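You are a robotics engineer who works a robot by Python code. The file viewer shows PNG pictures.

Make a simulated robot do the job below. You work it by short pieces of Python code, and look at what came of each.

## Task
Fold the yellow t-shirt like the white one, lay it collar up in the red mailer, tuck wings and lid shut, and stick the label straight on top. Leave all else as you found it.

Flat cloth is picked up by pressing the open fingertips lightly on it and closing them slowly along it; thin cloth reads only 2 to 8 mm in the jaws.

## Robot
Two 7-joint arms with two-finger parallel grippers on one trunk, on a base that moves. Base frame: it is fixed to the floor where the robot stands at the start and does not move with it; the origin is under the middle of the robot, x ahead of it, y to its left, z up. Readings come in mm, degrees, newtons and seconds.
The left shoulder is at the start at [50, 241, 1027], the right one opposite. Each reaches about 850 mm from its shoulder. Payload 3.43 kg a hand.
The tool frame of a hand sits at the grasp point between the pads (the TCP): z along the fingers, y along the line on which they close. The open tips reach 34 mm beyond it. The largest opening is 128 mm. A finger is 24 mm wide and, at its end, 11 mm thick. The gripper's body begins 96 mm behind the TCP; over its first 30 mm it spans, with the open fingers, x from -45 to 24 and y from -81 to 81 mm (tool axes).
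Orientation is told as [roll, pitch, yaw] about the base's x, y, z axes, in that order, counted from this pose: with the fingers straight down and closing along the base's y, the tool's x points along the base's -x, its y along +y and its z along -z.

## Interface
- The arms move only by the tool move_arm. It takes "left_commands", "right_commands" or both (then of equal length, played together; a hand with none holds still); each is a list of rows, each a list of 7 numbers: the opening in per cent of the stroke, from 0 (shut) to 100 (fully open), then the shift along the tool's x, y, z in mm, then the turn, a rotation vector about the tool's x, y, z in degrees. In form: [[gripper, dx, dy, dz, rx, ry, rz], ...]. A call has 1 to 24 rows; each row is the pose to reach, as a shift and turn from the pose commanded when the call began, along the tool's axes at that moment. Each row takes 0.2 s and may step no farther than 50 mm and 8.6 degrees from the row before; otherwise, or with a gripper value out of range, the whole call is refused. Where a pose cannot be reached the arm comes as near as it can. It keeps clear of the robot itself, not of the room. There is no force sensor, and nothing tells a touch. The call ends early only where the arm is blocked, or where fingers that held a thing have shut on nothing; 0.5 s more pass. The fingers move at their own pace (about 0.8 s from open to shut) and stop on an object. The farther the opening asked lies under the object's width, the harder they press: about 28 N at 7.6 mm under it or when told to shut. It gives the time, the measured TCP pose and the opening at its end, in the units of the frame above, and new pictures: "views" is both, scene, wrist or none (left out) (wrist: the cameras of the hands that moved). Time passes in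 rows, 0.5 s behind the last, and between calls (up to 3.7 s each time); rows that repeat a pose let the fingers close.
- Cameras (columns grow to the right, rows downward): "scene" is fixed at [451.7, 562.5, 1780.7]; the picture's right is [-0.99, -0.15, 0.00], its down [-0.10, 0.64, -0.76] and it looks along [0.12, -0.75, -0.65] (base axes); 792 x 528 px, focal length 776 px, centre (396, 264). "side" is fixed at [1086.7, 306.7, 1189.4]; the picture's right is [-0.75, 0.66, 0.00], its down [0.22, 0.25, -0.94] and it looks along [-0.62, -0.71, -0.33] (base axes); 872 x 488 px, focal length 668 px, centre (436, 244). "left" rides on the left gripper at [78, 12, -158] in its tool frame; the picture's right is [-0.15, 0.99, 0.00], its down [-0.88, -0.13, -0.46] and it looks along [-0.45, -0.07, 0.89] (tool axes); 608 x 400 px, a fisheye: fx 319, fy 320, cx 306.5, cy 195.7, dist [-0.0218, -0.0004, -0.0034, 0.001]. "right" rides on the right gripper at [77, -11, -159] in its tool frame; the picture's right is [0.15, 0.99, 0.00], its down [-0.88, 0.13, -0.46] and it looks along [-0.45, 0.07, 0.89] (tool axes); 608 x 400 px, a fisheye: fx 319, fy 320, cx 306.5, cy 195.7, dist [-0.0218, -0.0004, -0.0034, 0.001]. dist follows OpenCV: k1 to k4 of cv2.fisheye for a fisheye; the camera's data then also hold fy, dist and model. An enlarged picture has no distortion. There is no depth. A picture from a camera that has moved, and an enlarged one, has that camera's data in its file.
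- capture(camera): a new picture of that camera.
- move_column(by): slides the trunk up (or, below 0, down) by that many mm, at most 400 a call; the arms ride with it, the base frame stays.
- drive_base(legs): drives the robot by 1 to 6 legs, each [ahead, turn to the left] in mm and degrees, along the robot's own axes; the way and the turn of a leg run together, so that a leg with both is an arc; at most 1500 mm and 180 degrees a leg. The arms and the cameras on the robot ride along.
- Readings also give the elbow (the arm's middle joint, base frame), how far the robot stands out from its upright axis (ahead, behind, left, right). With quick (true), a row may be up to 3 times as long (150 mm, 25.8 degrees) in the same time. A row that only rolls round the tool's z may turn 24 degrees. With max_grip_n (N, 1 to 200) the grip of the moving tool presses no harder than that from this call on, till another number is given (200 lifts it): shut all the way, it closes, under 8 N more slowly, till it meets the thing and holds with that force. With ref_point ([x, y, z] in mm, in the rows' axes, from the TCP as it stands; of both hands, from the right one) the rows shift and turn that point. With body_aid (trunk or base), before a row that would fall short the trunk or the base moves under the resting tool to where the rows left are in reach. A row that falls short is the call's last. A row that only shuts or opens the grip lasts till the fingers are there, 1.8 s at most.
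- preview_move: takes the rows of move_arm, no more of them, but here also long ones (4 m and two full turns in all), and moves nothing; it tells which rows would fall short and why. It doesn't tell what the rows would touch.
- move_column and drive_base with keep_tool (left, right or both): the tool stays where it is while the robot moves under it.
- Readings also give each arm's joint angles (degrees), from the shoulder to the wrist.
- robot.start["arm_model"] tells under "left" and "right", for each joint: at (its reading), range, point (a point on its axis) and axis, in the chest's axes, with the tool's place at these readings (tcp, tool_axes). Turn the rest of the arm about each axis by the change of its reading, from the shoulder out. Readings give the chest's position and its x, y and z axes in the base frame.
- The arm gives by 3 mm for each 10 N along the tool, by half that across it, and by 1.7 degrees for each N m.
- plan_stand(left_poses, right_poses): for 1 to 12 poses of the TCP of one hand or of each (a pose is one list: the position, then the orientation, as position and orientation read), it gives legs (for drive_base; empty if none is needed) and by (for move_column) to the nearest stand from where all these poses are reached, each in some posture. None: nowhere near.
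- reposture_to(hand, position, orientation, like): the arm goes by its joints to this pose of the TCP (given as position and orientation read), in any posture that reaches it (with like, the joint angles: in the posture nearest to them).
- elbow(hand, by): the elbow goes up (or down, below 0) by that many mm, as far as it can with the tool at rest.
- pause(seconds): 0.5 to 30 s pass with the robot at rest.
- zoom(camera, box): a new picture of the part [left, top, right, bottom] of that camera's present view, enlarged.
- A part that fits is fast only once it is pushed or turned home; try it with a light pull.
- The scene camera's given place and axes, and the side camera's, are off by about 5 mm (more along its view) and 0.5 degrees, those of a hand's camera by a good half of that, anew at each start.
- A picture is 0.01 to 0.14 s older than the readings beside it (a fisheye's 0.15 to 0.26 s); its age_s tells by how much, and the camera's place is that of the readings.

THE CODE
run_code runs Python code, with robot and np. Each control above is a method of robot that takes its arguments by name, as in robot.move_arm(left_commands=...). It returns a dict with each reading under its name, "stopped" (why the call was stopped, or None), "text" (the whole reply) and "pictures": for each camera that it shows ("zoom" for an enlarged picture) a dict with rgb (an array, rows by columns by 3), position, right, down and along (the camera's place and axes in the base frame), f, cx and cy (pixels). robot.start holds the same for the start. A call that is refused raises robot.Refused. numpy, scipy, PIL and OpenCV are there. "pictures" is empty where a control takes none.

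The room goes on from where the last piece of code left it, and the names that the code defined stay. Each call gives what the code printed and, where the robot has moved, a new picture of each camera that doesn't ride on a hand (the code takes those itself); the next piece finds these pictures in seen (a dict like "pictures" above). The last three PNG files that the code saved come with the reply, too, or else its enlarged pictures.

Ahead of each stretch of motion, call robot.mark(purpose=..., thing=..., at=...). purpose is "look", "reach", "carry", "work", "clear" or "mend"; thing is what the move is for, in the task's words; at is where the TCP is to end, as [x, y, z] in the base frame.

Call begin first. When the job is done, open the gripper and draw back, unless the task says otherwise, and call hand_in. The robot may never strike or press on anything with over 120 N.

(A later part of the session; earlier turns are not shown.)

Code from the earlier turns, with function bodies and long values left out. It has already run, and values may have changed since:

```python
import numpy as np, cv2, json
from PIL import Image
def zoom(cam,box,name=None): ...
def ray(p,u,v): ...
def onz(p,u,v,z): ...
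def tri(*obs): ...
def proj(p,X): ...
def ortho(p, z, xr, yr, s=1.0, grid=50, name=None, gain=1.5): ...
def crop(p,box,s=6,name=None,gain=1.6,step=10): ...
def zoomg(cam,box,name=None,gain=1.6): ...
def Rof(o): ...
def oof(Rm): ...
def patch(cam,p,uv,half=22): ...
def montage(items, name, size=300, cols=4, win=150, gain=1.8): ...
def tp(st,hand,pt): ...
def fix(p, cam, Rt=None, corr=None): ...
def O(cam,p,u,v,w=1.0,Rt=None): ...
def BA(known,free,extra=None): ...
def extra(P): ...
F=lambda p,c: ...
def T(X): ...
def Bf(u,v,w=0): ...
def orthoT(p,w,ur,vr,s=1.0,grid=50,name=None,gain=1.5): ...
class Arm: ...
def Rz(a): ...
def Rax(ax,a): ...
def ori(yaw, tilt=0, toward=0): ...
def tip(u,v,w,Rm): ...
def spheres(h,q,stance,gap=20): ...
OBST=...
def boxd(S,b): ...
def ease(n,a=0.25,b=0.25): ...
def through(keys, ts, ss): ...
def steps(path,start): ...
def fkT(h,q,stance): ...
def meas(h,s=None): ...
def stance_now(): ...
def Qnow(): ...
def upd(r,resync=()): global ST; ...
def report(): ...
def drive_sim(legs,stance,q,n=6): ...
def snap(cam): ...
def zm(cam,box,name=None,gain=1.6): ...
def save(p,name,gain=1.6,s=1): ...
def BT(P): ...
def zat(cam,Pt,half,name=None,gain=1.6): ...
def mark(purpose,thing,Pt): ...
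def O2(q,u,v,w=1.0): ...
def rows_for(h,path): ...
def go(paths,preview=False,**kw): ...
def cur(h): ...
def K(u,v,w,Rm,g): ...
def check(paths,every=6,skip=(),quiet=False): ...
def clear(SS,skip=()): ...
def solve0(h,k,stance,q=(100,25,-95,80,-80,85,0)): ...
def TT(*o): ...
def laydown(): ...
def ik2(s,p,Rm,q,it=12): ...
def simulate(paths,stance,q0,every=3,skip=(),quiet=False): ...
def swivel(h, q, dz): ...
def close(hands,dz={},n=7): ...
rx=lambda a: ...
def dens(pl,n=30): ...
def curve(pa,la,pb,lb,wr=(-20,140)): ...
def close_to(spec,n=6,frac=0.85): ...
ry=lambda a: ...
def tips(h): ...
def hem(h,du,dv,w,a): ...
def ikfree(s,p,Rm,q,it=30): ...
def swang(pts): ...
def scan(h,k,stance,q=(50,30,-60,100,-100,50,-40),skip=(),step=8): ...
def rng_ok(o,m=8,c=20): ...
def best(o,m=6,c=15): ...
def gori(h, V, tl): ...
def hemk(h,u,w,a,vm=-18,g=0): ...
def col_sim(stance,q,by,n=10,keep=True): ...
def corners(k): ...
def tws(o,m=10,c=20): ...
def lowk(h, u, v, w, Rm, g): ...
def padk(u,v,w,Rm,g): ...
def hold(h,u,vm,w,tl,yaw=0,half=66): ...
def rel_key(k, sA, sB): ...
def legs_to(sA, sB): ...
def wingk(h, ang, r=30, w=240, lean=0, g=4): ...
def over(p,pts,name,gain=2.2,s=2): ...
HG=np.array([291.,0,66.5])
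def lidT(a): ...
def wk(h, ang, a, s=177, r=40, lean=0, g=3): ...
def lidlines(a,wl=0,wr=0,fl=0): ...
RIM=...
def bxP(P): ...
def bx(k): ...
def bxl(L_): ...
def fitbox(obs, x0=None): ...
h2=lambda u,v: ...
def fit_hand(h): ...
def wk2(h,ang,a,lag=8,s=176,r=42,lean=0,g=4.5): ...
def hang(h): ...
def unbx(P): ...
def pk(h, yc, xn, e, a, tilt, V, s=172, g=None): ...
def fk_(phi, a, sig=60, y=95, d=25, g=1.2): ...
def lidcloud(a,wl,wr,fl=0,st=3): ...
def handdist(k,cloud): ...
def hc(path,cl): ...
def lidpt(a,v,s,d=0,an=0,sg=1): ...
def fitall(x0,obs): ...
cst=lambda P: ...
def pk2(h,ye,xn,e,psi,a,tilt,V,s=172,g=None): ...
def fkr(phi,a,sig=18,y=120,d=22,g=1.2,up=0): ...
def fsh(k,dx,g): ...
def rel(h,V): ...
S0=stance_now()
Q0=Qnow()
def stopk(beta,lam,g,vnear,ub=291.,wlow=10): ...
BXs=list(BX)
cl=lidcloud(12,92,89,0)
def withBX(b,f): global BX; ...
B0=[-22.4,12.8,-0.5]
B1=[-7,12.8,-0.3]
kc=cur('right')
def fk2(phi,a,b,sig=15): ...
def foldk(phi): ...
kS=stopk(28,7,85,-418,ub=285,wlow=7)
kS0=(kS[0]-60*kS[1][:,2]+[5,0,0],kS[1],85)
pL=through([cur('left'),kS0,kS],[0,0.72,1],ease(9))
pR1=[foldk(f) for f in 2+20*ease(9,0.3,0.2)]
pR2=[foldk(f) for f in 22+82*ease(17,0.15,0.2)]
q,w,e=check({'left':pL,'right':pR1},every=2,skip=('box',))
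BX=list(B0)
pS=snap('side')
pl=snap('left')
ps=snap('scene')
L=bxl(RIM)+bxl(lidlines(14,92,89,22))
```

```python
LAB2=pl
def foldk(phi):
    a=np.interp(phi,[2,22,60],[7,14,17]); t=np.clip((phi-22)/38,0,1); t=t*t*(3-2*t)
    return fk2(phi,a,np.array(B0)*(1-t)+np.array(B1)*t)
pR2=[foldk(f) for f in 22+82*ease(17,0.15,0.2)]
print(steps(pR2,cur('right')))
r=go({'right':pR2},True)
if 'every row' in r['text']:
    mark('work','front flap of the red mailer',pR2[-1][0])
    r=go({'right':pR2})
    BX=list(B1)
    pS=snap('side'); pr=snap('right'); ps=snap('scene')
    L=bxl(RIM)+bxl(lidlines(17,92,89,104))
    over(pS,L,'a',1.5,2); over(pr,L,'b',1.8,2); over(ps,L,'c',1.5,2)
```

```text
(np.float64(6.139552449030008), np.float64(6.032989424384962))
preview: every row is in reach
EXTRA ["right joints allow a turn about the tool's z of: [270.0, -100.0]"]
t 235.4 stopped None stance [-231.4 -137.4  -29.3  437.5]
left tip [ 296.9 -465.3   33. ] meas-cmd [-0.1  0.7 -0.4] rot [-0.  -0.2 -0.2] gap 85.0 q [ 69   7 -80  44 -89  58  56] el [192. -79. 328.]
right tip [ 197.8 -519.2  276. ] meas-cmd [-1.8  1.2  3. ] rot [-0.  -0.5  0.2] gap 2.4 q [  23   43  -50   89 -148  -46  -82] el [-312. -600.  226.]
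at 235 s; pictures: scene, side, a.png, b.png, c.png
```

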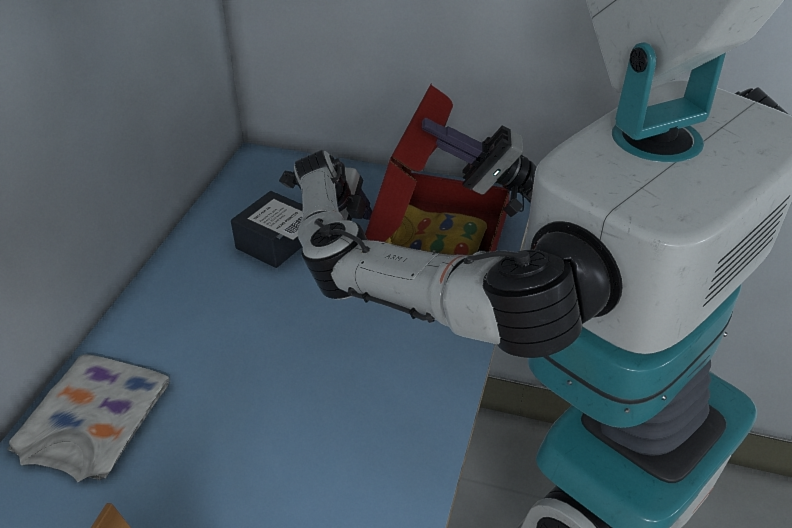

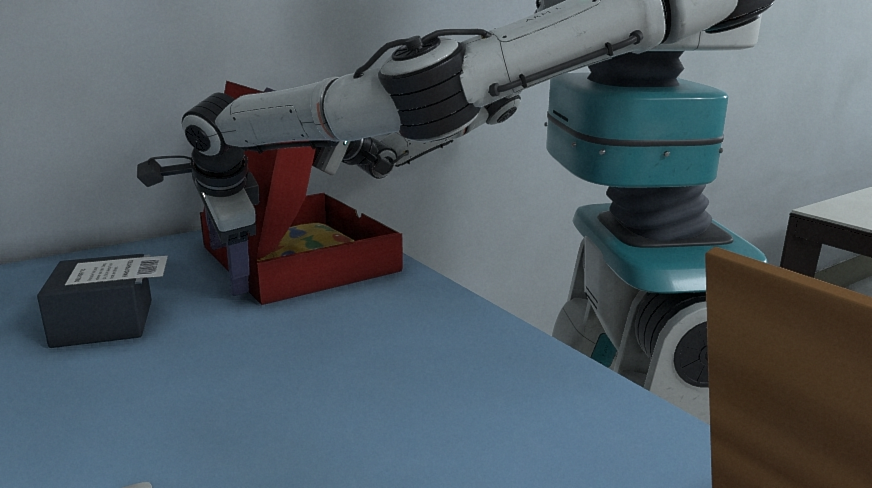

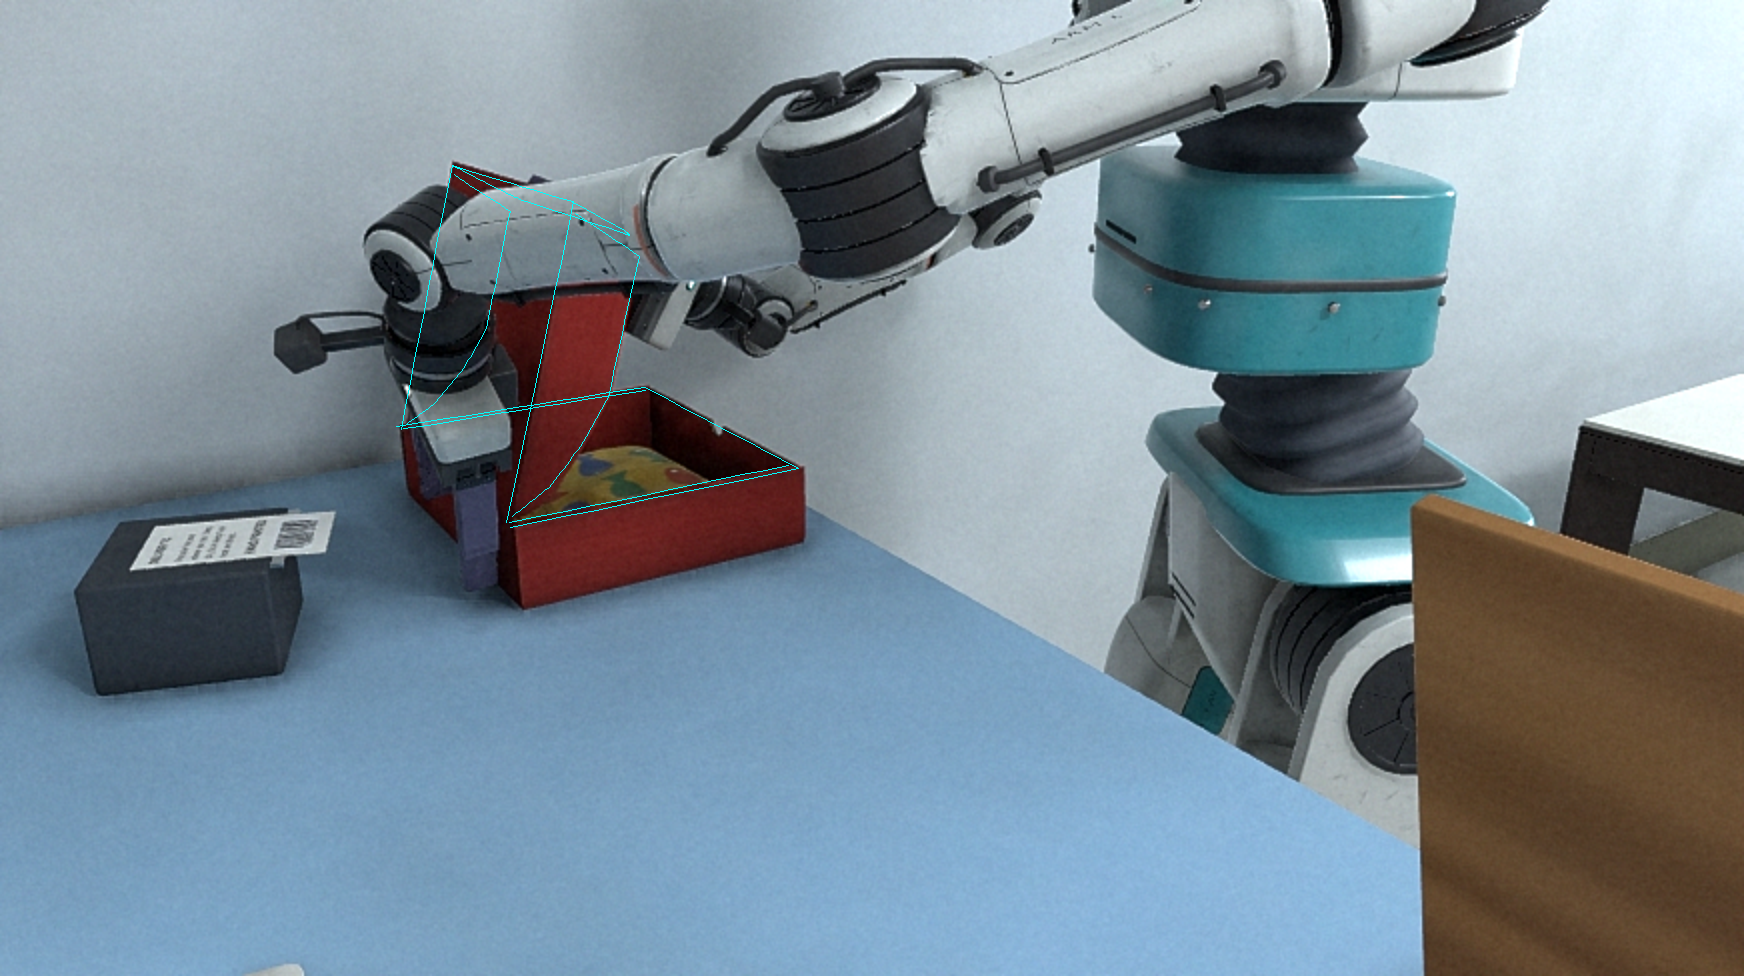

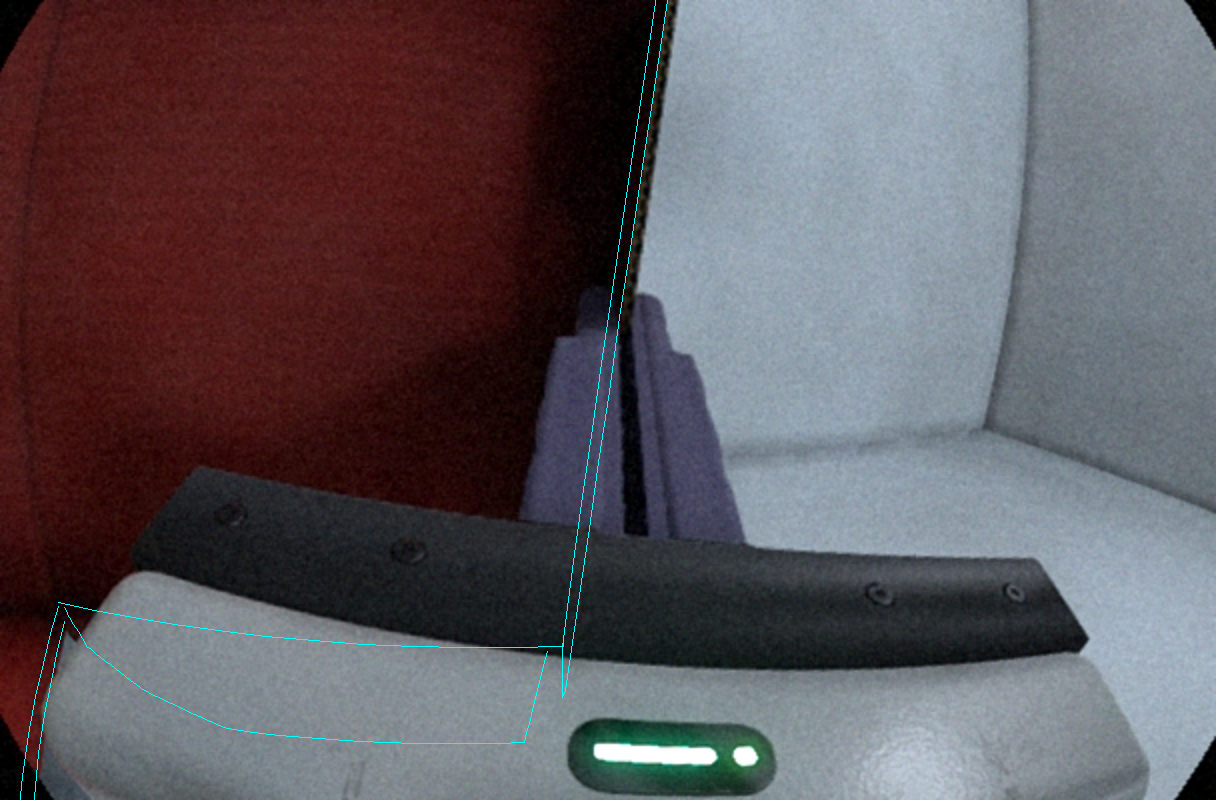

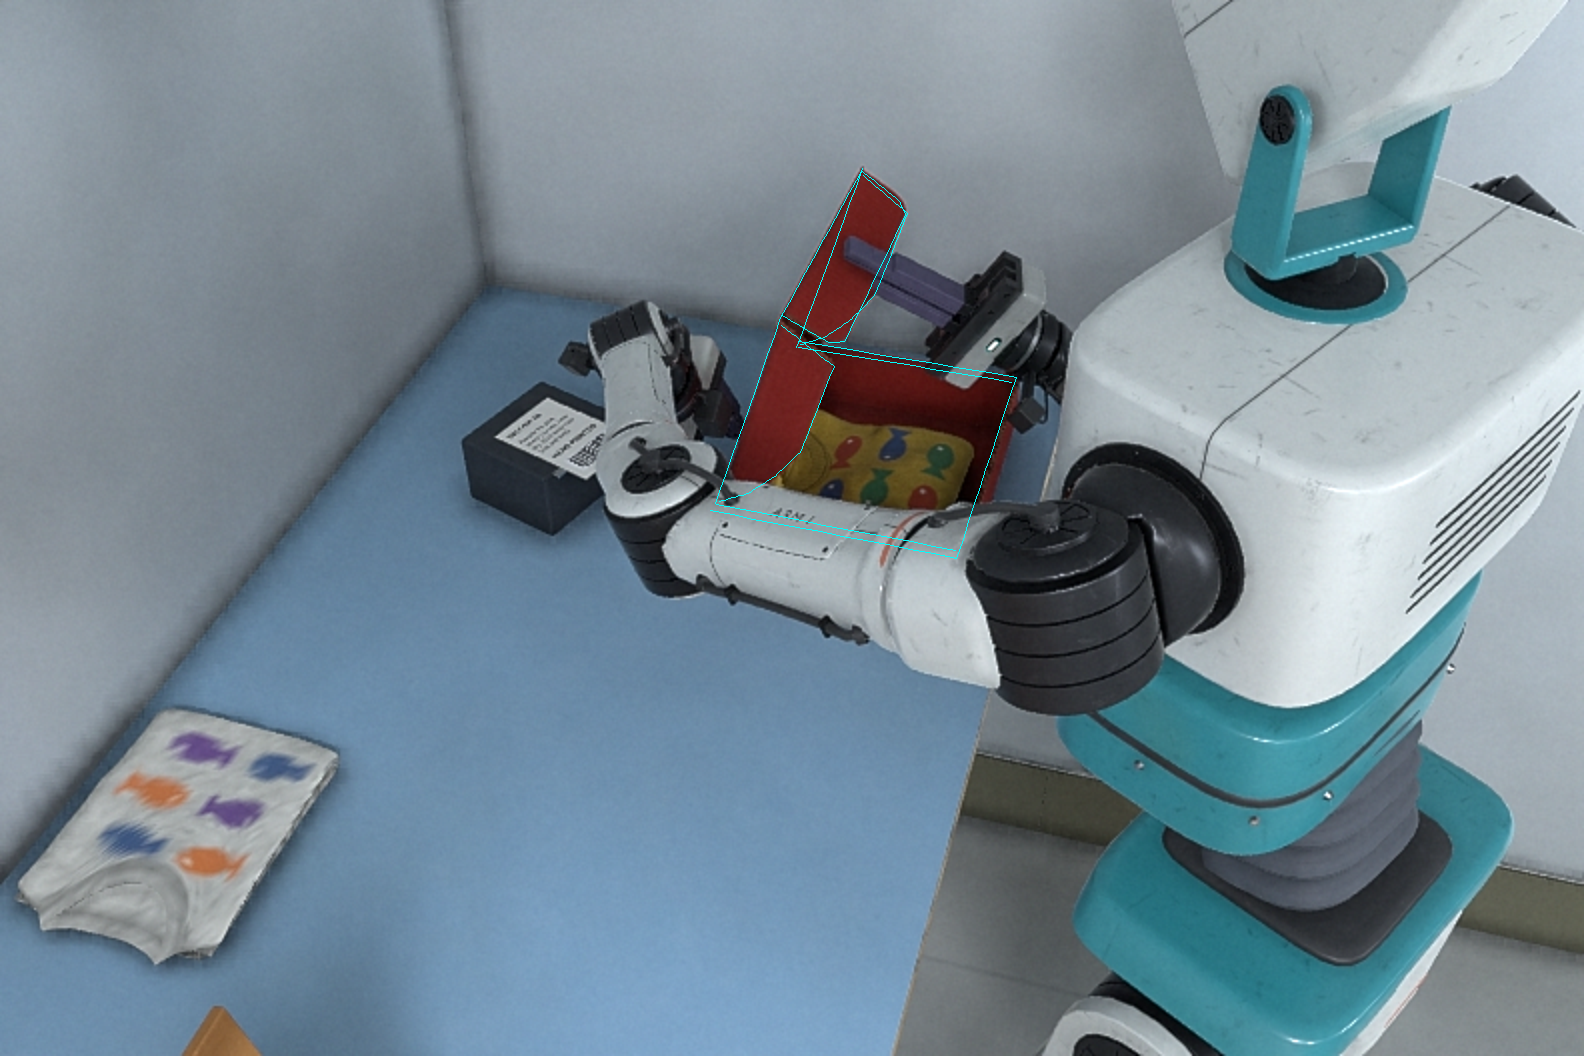

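```python
def ck(a,phi,p,g,d=32,v=-505,sig=0,off=0,yaw=0):
    # right hand: lower fingertip on the flap's outer face; its inner corner d from the crease when it bears
    Rm=Rz(yaw)@ry(p)@ori(-90,sig,90)
    c=HG+ry(a)@np.array([0,0,227.5]); Rf=ry(a+phi); f=Rf[:,2]; n=Rf[:,0]; e=Rm[:,1]*np.sign(Rm[:,1]@ry(p)[:,0])
    if a+phi-p>=90: A=c+f*d+n*(1.5+off)
    else: A=c+f*(d+11)+n*(1.5+off)+e*11
    A=A+n*12*abs(Rm[:,0]@n)
    t=A+e*g/2; t[1]=v
    return bx(K(*t,Rm,g))
S0=stance_now(); Q0=Qnow(); kS=cur('left')
Bm=[-10,12.8,-0.3]
def relk(phi,a,g,back=0,sig=15):
    k=fk2(phi,a,Bm,sig); return (k[0]-back*(Rz(Bm[2])@ry(a+phi))[:,2]*-1,k[1],g)
for sig in(15,5,-5,-15):
  for pC in(40,50):
    BX=list(B1)
    kA=[cur('right'),relk(84,18,1.2),relk(62,19,8),relk(55,17,30,30,(15*2+sig)/3)]
    kB=ck(12,57,58,38,off=25,sig=sig); kAB=(kA[-1][0]+[-25,3,38],ry(64)@ori(-90,(15+2*sig)/3,90),38)
    pA=through(kA+[kAB,kB],[0,1,2,3,4,5],5*ease(18,0.15,0.15))
    pC_=[ck(a,np.interp(a,[12,55,66,73,80],[57,66,76,100,99]),np.interp(a,[12,50],[58,pC]),38,sig=sig) for a in np.linspace(12,80,20)]
    print('sig',sig,'p',pC)
    q,w,e=simulate({'right':pA+pC_},S0,Q0,6,skip=('box',))
```

```text
sig 15 p 40
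0  r e0/0 q[  23   45  -50   91 -147  -43  -82] el[-318 -603  230] [(42, 'r.body-box'), (56, 'l.body-box')]
6  r e0/0 q[  32   65  -48  119 -129    6  -74] el[-365 -655  324] [(56, 'l.body-box'), (63, 'r.upper-wall')]
12  r e0/0 q[  54   76  -52  128 -101   31  -76] el[-382 -670  395] [(48, 'r.upper-wall'), (56, 'l.body-box')]
18  r e0/0 q[  66   55  -54  117 -107   52  -69] el[-269 -673  370] [(45, 'r.upper-wall'), (56, 'l.body-box')]
24  r e0/0 q[  62   66  -55  126 -101   55  -68] el[-326 -677  381] [(41, 'r.upper-wall'), (56, 'l.body-box')]
30  r e0/0 q[  54   73  -59  130 -103   52  -69] el[-365 -672  382] [(46, 'r.upper-wall'), (56, 'l.body-box')]
36  r e0/0 q[  43   71  -66  126 -116   38  -70] el[-373 -665  357] [(53, 'r.upper-wall'), (56, 'l.body-box')]
37  r e0/0 q[  41   71  -67  125 -118   37  -70] el[-372 -663  352] [(55, 'r.upper-wall'), (56, 'l.body-box')]
worst (40, 'r.upper-wall') ik err 0.0
sig 15 p 50
0  r e0/0 q[  23   45  -50   91 -147  -43  -82] el[-318 -603  230] [(42, 'r.body-box'), (56, 'l.body-box')]
6  r e0/0 q[  32   65  -48  119 -129    6  -74] el[-365 -655  324] [(56, 'l.body-box'), (63, 'r.upper-wall')]
12  r e0/0 q[  54   76  -52  128 -101   31  -76] el[-382 -670  395] [(48, 'r.upper-wall'), (56, 'l.body-box')]
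18  r e0/0 q[  66   55  -54  117 -107   52  -69] el[-269 -673  370] [(45, 'r.upper-wall'), (56, 'l.body-box')]
24  r e0/0 q[  57   70  -54  129 -105   46  -68] el[-350 -674  381] [(44, 'r.upper-wall'), (56, 'l.body-box')]
30  r e0/0 q[  46   80  -59  135 -111   35  -69] el[-403 -664  396] [(54, 'r.upper-wall'), (56, 'l.body-box')]
36  r e0/0 q[  34   76  -66  127 -129   22  -66] el[-399 -659  364] [(56, 'l.body-box'), (59, 'r.upper-wall')]
37  r e0/0 q[  32   75  -67  126 -131   21  -65] el[-398 -658  358] [(56, 'l.body-box'), (60, 'r.upper-wall')]
worst (40, 'r.upper-wall') ik err 0.0
sig 5 p 40
0  r e0/0 q[  23   45  -50   91 -147  -43  -82] el[-318 -603  230] [(42, 'r.body-box'), (56, 'l.body-box')]
6  r e0/0 q[  32   65  -48  119 -129    6  -74] el[-365 -655  324] [(56, 'l.body-box'), (63, 'r.upper-wall')]
12  r e0/0 q[  44   73  -41  133 -118   39  -62] el[-375 -668  373] [(50, 'r.upper-wall'), (56, 'l.body-box')]
18  r e0/0 q[  61   48  -48  123 -125   66  -56] el[-242 -661  342] [(56, 'l.body-box'), (57, 'r.upper-wall')]
24  r e0/0 q[  56   58  -47  133 -118   69  -54] el[-298 -670  351] [(48, 'r.upper-wall'), (56, 'l.body-box')]
30  r e0/0 q[  47   66  -51  137 -121   65  -54] el[-343 -668  349] [(50, 'r.upper-wall'), (56, 'l.body-box')]
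36  r e0/0 q[  33   66  -57  132 -139   52  -53] el[-365 -655  324] [(56, 'l.body-box'), (63, 'r.upper-wall')]
37  r e0/0 q[  31   65  -58  131 -141   51  -53] el[-366 -653  319] [(56, 'l.body-box'), (65, 'r.upper-wall')]
worst (42, 'r.body-box') ik err 0.0
sig 5 p 50
0  r e0/0 q[  23   45  -50   91 -147  -43  -82] el[-318 -603  230] [(42, 'r.body-box'), (56, 'l.body-box')]
6  r e0/0 q[  32   65  -48  119 -129    6  -74] el[-365 -655  324] [(56, 'l.body-box'), (63, 'r.upper-wall')]
12  r e0/0 q[  44   73  -41  133 -118   39  -62] el[-375 -668  373] [(50, 'r.upper-wall'), (56, 'l.body-box')]
18  r e0/0 q[  61   48  -48  123 -125   66  -56] el[-242 -661  342] [(56, 'l.body-box'), (57, 'r.upper-wall')]
24  r e0/0 q[  50   62  -46  136 -124   62  -53] el[-324 -669  349] [(49, 'r.upper-wall'), (56, 'l.body-box')]
30  r e0/0 q[  36   74  -49  142 -135   49  -49] el[-389 -662  363] [(56, 'l.body-box'), (56, 'r.upper-wall')]
36  r e0/0 q[  22   70  -55  134 -156   38  -45] el[-399 -649  331] [(56, 'l.body-box'), (69, 'r.upper-wall')]
37  r e0/0 q[  20   70  -55  132 -159   37  -44] el[-399 -646  325] [(56, 'l.body-box'), (72, 'r.upper-wall')]
worst (42, 'r.body-box') ik err 0.0
sig -5 p 40
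0  r e0/0 q[  23   45  -50   91 -147  -43  -82] el[-318 -603  230] [(42, 'r.body-box'), (56, 'l.body-box')]
6  r e0/0 q[  32   65  -48  119 -129    6  -74] el[-365 -655  324] [(56, 'l.body-box'), (63, 'r.upper-wall')]
12  r e0/0 q[  38   67  -33  137 -130   49  -54] el[-360 -663  344] [(55, 'r.upper-wall'), (56, 'l.body-box')]
18  r e0/0 q[  59   40  -47  127 -141   80  -49] el[-206 -643  323] [(56, 'l.body-box'), (75, 'r.upper-wall')]
24  r e0/0 q[  54   49  -46  137 -133   86  -47] el[-255 -656  323] [(56, 'l.body-box'), (62, 'r.upper-wall')]
30  r e0/0 q[  44   56  -50  142 -137   83  -46] el[-306 -657  313] [(56, 'l.body-box'), (61, 'r.upper-wall')]
36  r e0/0 q[  30   58  -57  137 -155   69  -45] el[-344 -642  288] [(56, 'l.body-box'), (76, 'r.upper-wall')]
37  r e0/0 q[  28   58  -58  135 -157   67  -44] el[-347 -639  284] [(56, 'l.body-box'), (79, 'l.body-disp')]
worst (42, 'r.body-box') ik err 0.1
sig -5 p 50
0  r e0/0 q[  23   45  -50   91 -147  -43  -82] el[-318 -603  230] [(42, 'r.body-box'), (56, 'l.body-box')]
6  r e0/0 q[  32   65  -48  119 -129    6  -74] el[-365 -655  324] [(56, 'l.body-box'), (63, 'r.upper-wall')]
12  r e0/0 q[  38   67  -33  137 -130   49  -54] el[-360 -663  344] [(55, 'r.upper-wall'), (56, 'l.body-box')]
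18  r e0/0 q[  59   40  -47  127 -141   80  -49] el[-206 -643  323] [(56, 'l.body-box'), (75, 'r.upper-wall')]
24  r e0/0 q[  49   52  -45  141 -140   80  -45] el[-281 -657  317] [(56, 'l.body-box'), (61, 'r.upper-wall')]
30  r e15/1 q[  32   62  -46  144 -149   69  -44] el[-353 -652  311] [(56, 'l.body-box'), (66, 'r.upper-wall')]
36  r e0/0 q[ -11   36  -18  139 -164   63  -76] el[-418 -510  183] [(56, 'l.body-box'), (79, 'l.body-disp')]
37  r e0/0 q[ -15   28  -13  137 -163   62  -85] el[-421 -469  166] [(56, 'l.body-box'), (79, 'l.body-disp')]
worst (42, 'r.body-box') ik err 19.0
sig -15 p 40
0  r e0/0 q[  23   45  -50   91 -147  -43  -82] el[-318 -603  230] [(42, 'r.body-box'), (56, 'l.body-box')]
6  r e0/0 q[  32   65  -48  119 -129    6  -74] el[-365 -655  324] [(56, 'l.body-box'), (63, 'r.upper-wall')]
12  r e0/0 q[  36   60  -30  140 -140   61  -51] el[-337 -655  313] [(56, 'l.body-box'), (63, 'r.upper-wall')]
18  r e0/0 q[  59   31  -50  128 -154   94  -45] el[-167 -619  310] [(56, 'l.body-box'), (79, 'l.body-disp')]
24  r e0/0 q[  54   38  -49  138 -147  102  -44] el[-206 -633  300] [(56, 'l.body-box'), (79, 'l.body-disp')]
30  r e0/0 q[  44   45  -54  144 -151  100  -42] el[-260 -636  281] [(56, 'l.body-box'), (78, 'r.wrist-trunk')]
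36  r e0/0 q[  71   52 -105  138 -164   78  -14] el[-252 -669  365] [(49, 'r.upper-wall'), (56, 'l.body-box')]
37  r e0/0 q[ 102   35 -142  137 -164   70   17] el[-161 -644  477] [(56, 'l.body-box'), (71, 'r.wrist-trunk')]
worst (42, 'r.body-box') ik err 1.0
sig -15 p 50
0  r e0/0 q[  23   45  -50   91 -147  -43  -82] el[-318 -603  230] [(42, 'r.body-box'), (56, 'l.body-box')]
6  r e0/0 q[  32   65  -48  119 -129    6  -74] el[-365 -655  324] [(56, 'l.body-box'), (63, 'r.upper-wall')]
12  r e0/0 q[  36   60  -30  140 -140   61  -51] el[-337 -655  313] [(56, 'l.body-box'), (63, 'r.upper-wall')]
18  r e0/0 q[  59   31  -50  128 -154   94  -45] el[-167 -619  310] [(56, 'l.body-box'), (79, 'l.body-disp')]
24  r e0/0 q[  50   41  -50  142 -154   97  -42] el[-230 -636  292] [(56, 'l.body-box'), (79, 'l.body-disp')]
30  r e25/3 q[  43   53  -62  144 -163   87  -34] el[-295 -649  297] [(56, 'l.body-box'), (69, 'r.upper-wall')]
36  r e11/7 q[ 107   25 -147  140 -164   77   32] el[-120 -612  504] [(48, 'r.wrist-trunk'), (56, 'l.body-box')]
37  r e14/8 q[ 104   23 -147  138 -164   78   33] el[-111 -608  493] [(47, 'r.wrist-trunk'), (56, 'l.body-box')]
worst (42, 'r.body-box') ik err 57.7
at 235 s; pictures: none, as the robot has not moved
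```

```python
def relk(phi,a,g,back=0,sig=15):
    k=fk2(phi,a,Bm,sig); return (k[0]+back*(Rz(Bm[2])@ry(a+phi))[:,2],k[1],g)
k3=relk(52,17,34,40,12)
k4=K(*(k3[0]+34*k3[1][:,2]+[-8,14,52]),ry(56)@ori(-90,7,90),38)
pA=through([cur('right'),relk(80,18,1.2),relk(60,18,20),k3,k4],[0,4,7.3,10,13],13*ease(15,0.15,0.2))
q,w,e=check({'right':pA},every=2,skip=('box',))
for a,f in((17,55),(12,55),(8,48),(15,62)):
    print(a,f,[x[0] for x in withBX(Bm,lambda:hc(pA[6:],lidcloud(a,92,89,f)))])
print([round(k[2]) for k in pA])
r=go({'right':pA},True)
```

```text
right 15 max step [20.1  6.1]
0  r e0/0 q[  23   45  -50   91 -147  -43  -82] el[-319 -603  230] [(42, 'r.body-box'), (56, 'l.body-box')]
2  r e0/0 q[  21   53  -47  103 -142  -28  -82] el[-348 -621  256] [(56, 'l.body-box'), (71, 'r.body-box')]
4  r e0/0 q[  22   59  -45  112 -136  -12  -79] el[-364 -636  284] [(56, 'l.body-box'), (79, 'l.body-disp')]
6  r e0/0 q[  32   64  -47  118 -130    5  -74] el[-363 -654  319] [(56, 'l.body-box'), (64, 'r.upper-wall')]
8  r e0/0 q[  42   68  -51  123 -123   18  -70] el[-360 -665  350] [(53, 'r.upper-wall'), (56, 'l.body-box')]
10  r e0/0 q[  46   72  -48  129 -119   30  -65] el[-372 -669  372] [(49, 'r.upper-wall'), (56, 'l.body-box')]
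12  r e0/0 q[  58   67  -46  131 -112   52  -61] el[-336 -675  378] [(43, 'r.upper-wall'), (56, 'l.body-box')]
14  r e0/0 q[  65   63  -46  130 -109   63  -58] el[-309 -678  384] [(40, 'r.upper-wall'), (56, 'l.body-box')]
worst (40, 'r.upper-wall') ik err 0.0
17 55 [np.float64(-6.9), np.float64(-1.7), np.float64(6.5), np.float64(12.1), np.float64(11.7), np.float64(8.2), np.float64(19.7), np.float64(29.8), np.float64(35.3)]
12 55 [np.float64(3.5), np.float64(-2.1), np.float64(-6.4), np.float64(2.9), np.float64(14.4), np.float64(26.4), np.float64(34.4), np.float64(41.5), np.float64(45.6)]
8 48 [np.float64(22.0), np.float64(16.1), np.float64(13.1), np.float64(21.3), np.float64(29.0), np.float64(35.5), np.float64(45.0), np.float64(53.9), np.float64(58.5)]
15 62 [np.float64(-7.0), np.float64(-0.1), np.float64(6.9), np.float64(12.4), np.float64(12.8), np.float64(14.9), np.float64(26.5), np.float64(36.3), np.float64(41.5)]
[1, 1, 1, 1, 1, 5, 12, 19, 25, 31, 34, 36, 38, 38, 38]
preview: every row is in reach
at 235 s; pictures: scene, side
```

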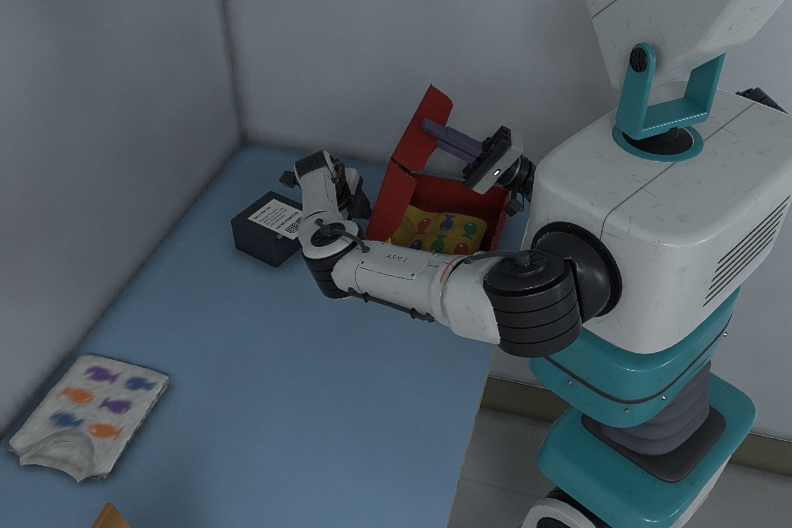

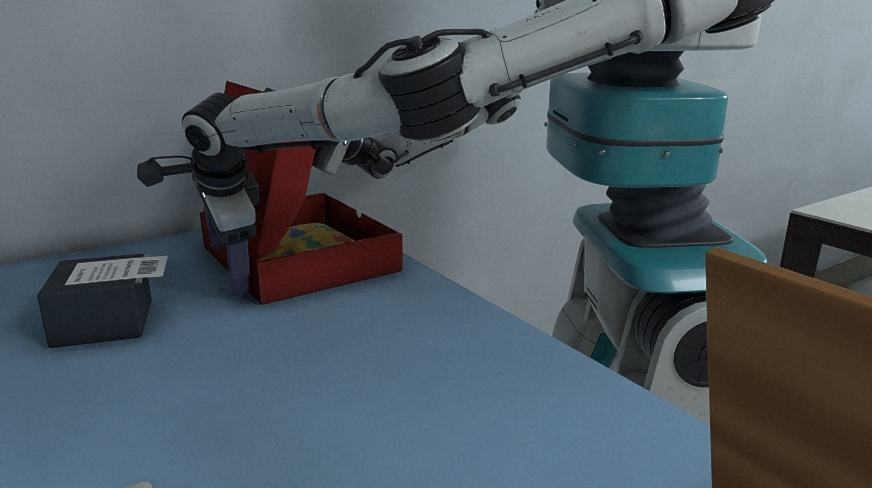

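```python
mark('clear','front flap of the red mailer',pA[-1][0])
r=go({'right':pA})
BX=list(Bm)
pS=snap('side'); pr=snap('right'); ps=snap('scene'); pl=snap('left')
L=bxl(RIM)+bxl(lidlines(10,92,89,55))
over(pS,L,'a',1.5,2); over(pr,L,'b',1.8,2); over(ps,L,'c',1.5,2)
```

```text
EXTRA ["right joints allow a turn about the tool's z of: [260.0, -110.0]"]
t 238.7 stopped None stance [-231.2 -137.5  -29.3  438.2]
left tip [ 297.  -465.4   33. ] meas-cmd [ 0.   0.5 -0.4] rot [-0.  -0.2 -0.2] gap 85.0 q [ 69   7 -80  43 -89  58  56] el [192. -80. 330.]
right tip [ 149.5 -506.6  357.5] meas-cmd [-0.3 -0.3  0.1] rot [ 0.1  0.  -0.1] gap 37.6 q [  62   61  -42  130 -110   65  -59] el [-305. -676.  374.]
at 239 s; pictures: scene, side, a.png, b.png, c.png
```

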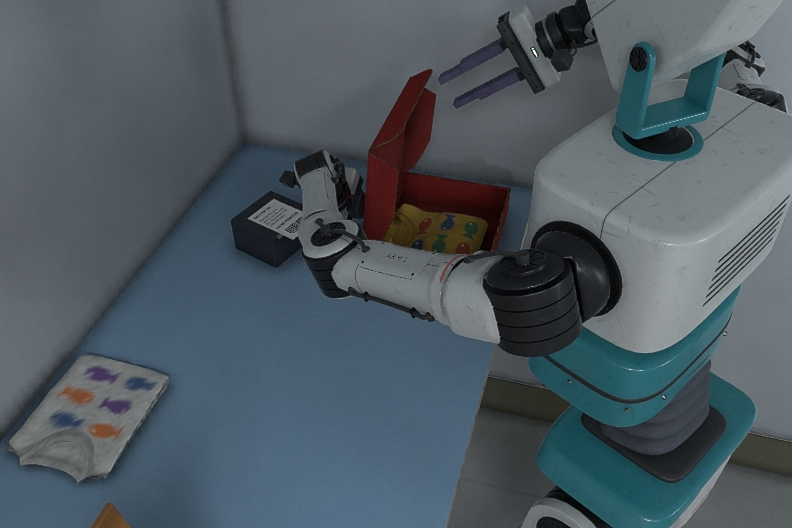

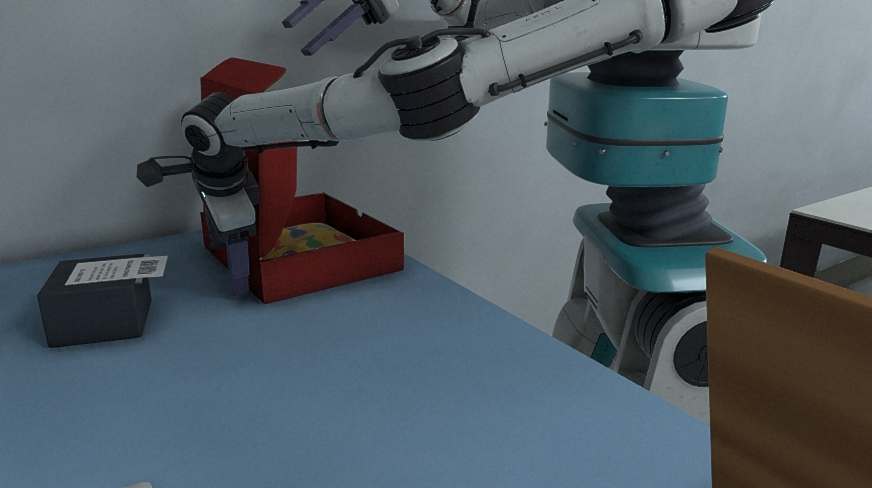

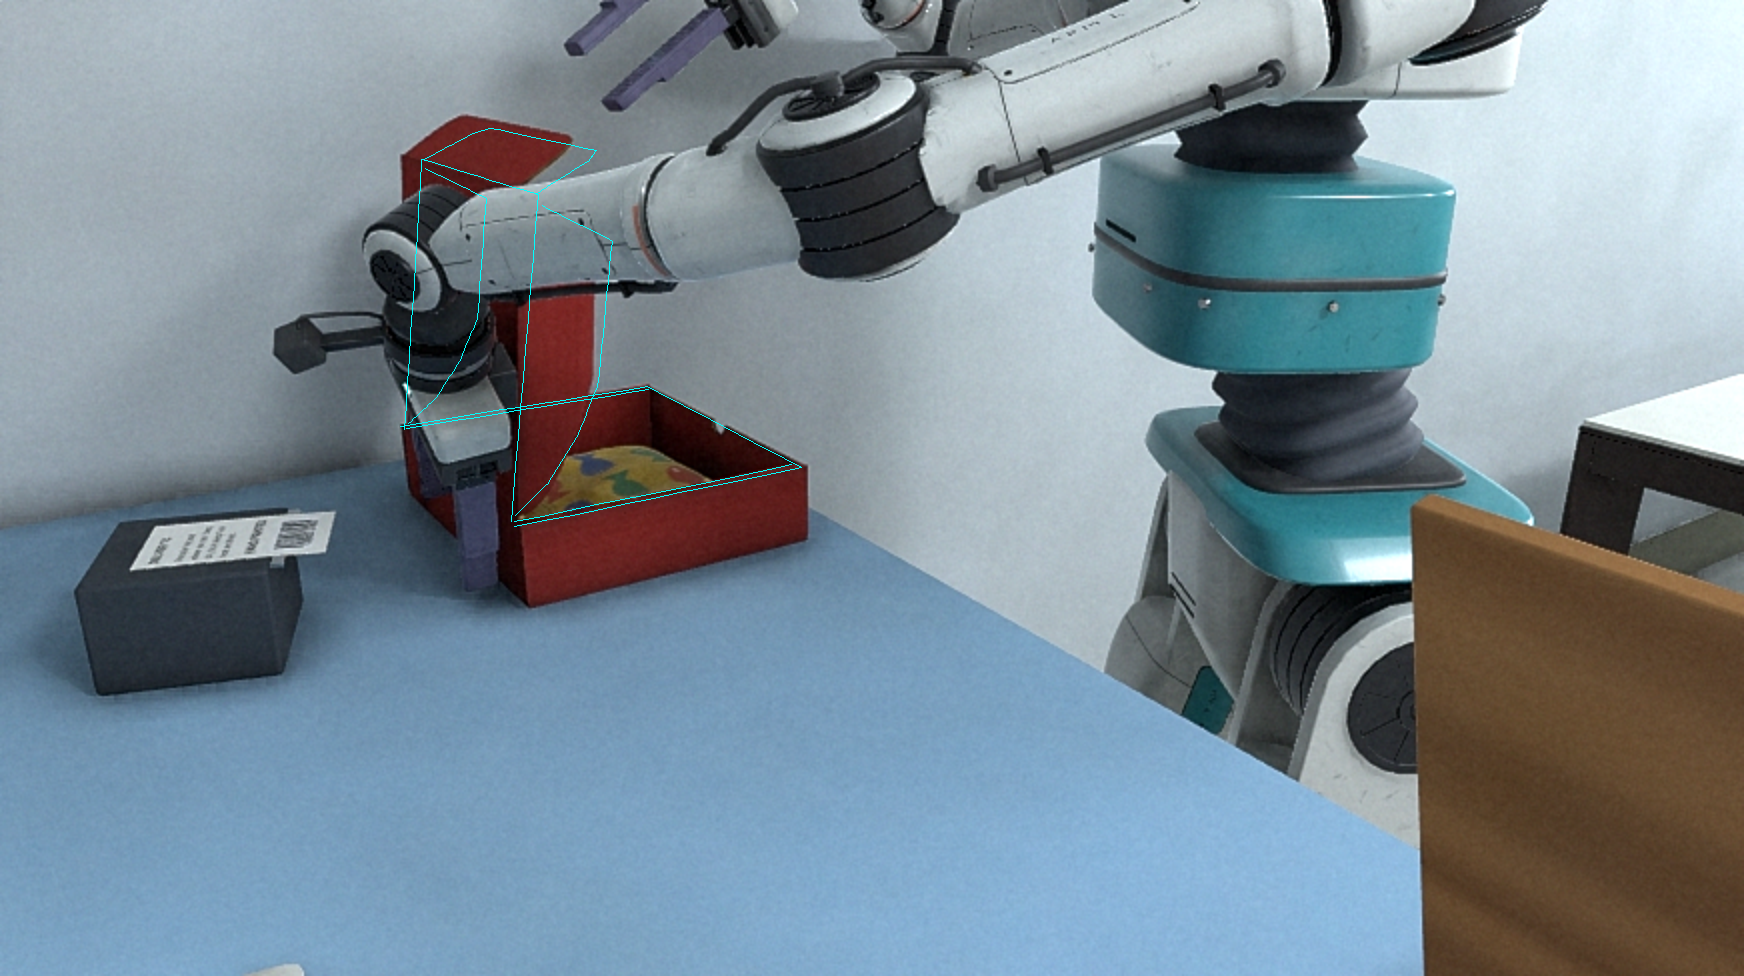

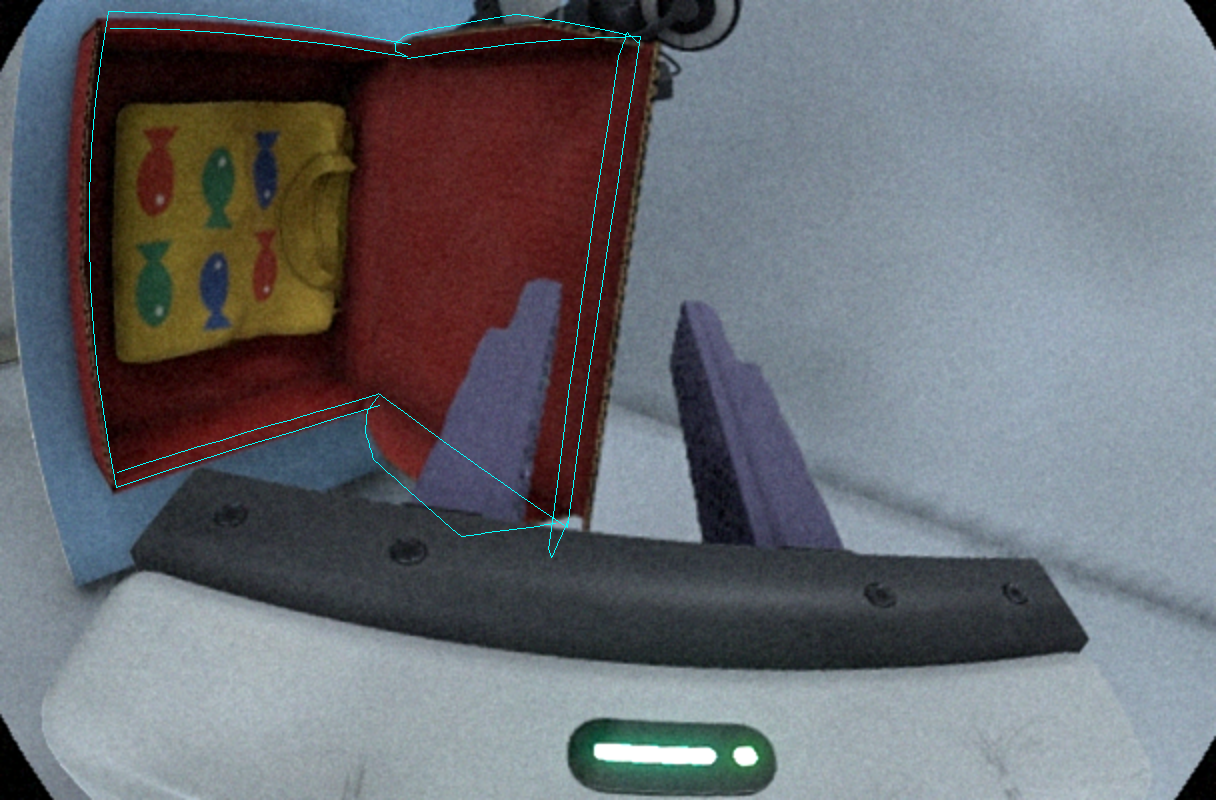

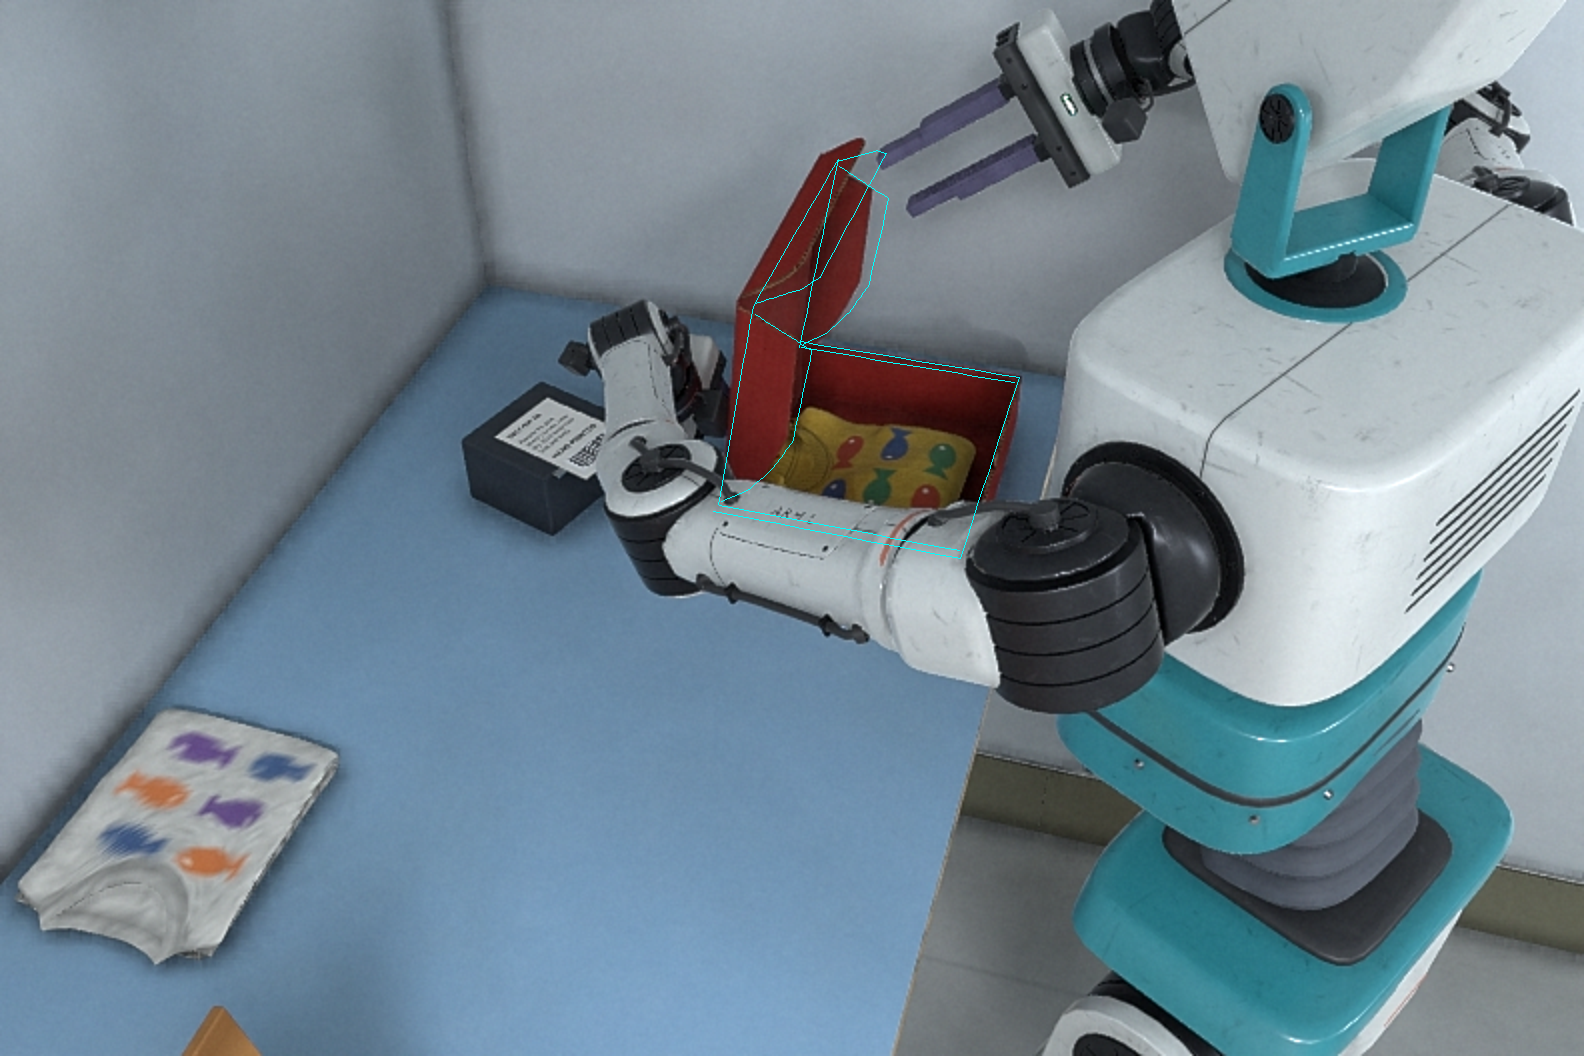

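```python
zR1=zm('right',[20,0,340,120],'a',2.6); zR2=zm('right',[150,170,320,285],'b',2.6); zS=zm('side',[180,40,420,320],'c',1.6)
for z in(zR1,zR2,zS): print(z['rgb'].shape)
```

```text
(608, 608, 3)
(608, 608, 3)
(488, 872, 3)
at 239 s; pictures: a.png, b.png, c.png
```

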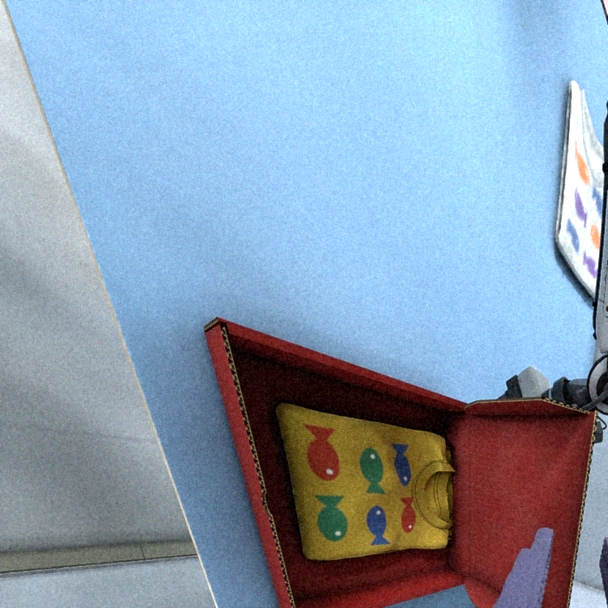

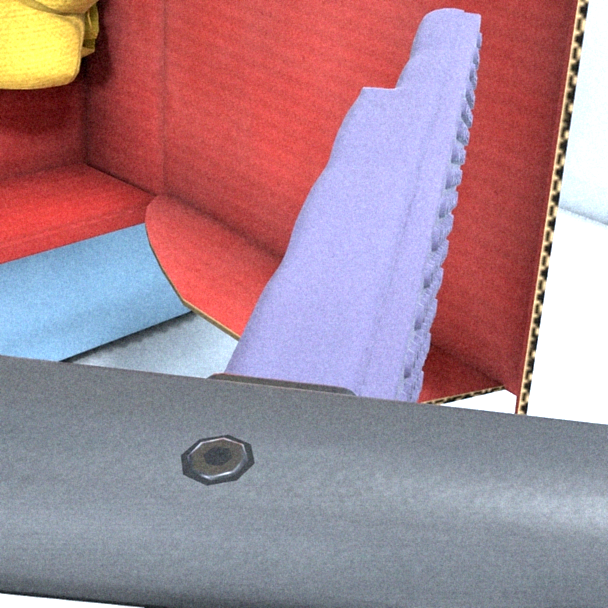

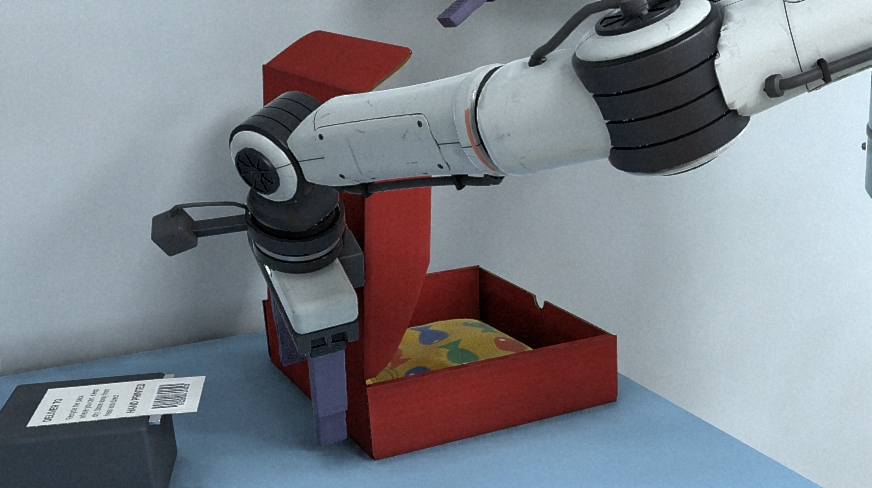

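```python
zA=zm('right',[175,0,335,45],None,2.6); zA=zm('right',[185,0,265,50],None,2.6); zB=zm('right',[165,180,225,240],None,2.6); zC=zm('right',[25,0,75,40],None,2.6); zD=zm('right',[35,215,85,260],None,2.6)
zE=zm('right',[285,0,345,45],None,2.6); zF=zm('right',[250,235,310,280],None,2.6)
def grid(zs,name,gain=2.4,nc=3):
    H=max(z['rgb'].shape[0] for z in zs); W=max(z['rgb'].shape[1] for z in zs); nr=(len(zs)+nc-1)//nc
    I=Image.new('RGB',(W*nc,H*nr))
    for i,z in enumerate(zs): I.paste(Image.fromarray(np.clip(z['rgb']*float(gain),0,255).astype(np.uint8)),((i%nc)*W,(i//nc)*H))
    I.save(name+'.png')
grid([zA,zB,zC,zD,zE,zF],'a')
zS2=zm('side',[245,165,315,275],'b',2.0); zS3=zm('side',[190,50,300,105],'c',2.0)
```

```text
at 239 s; pictures: a.png, b.png, c.png
```

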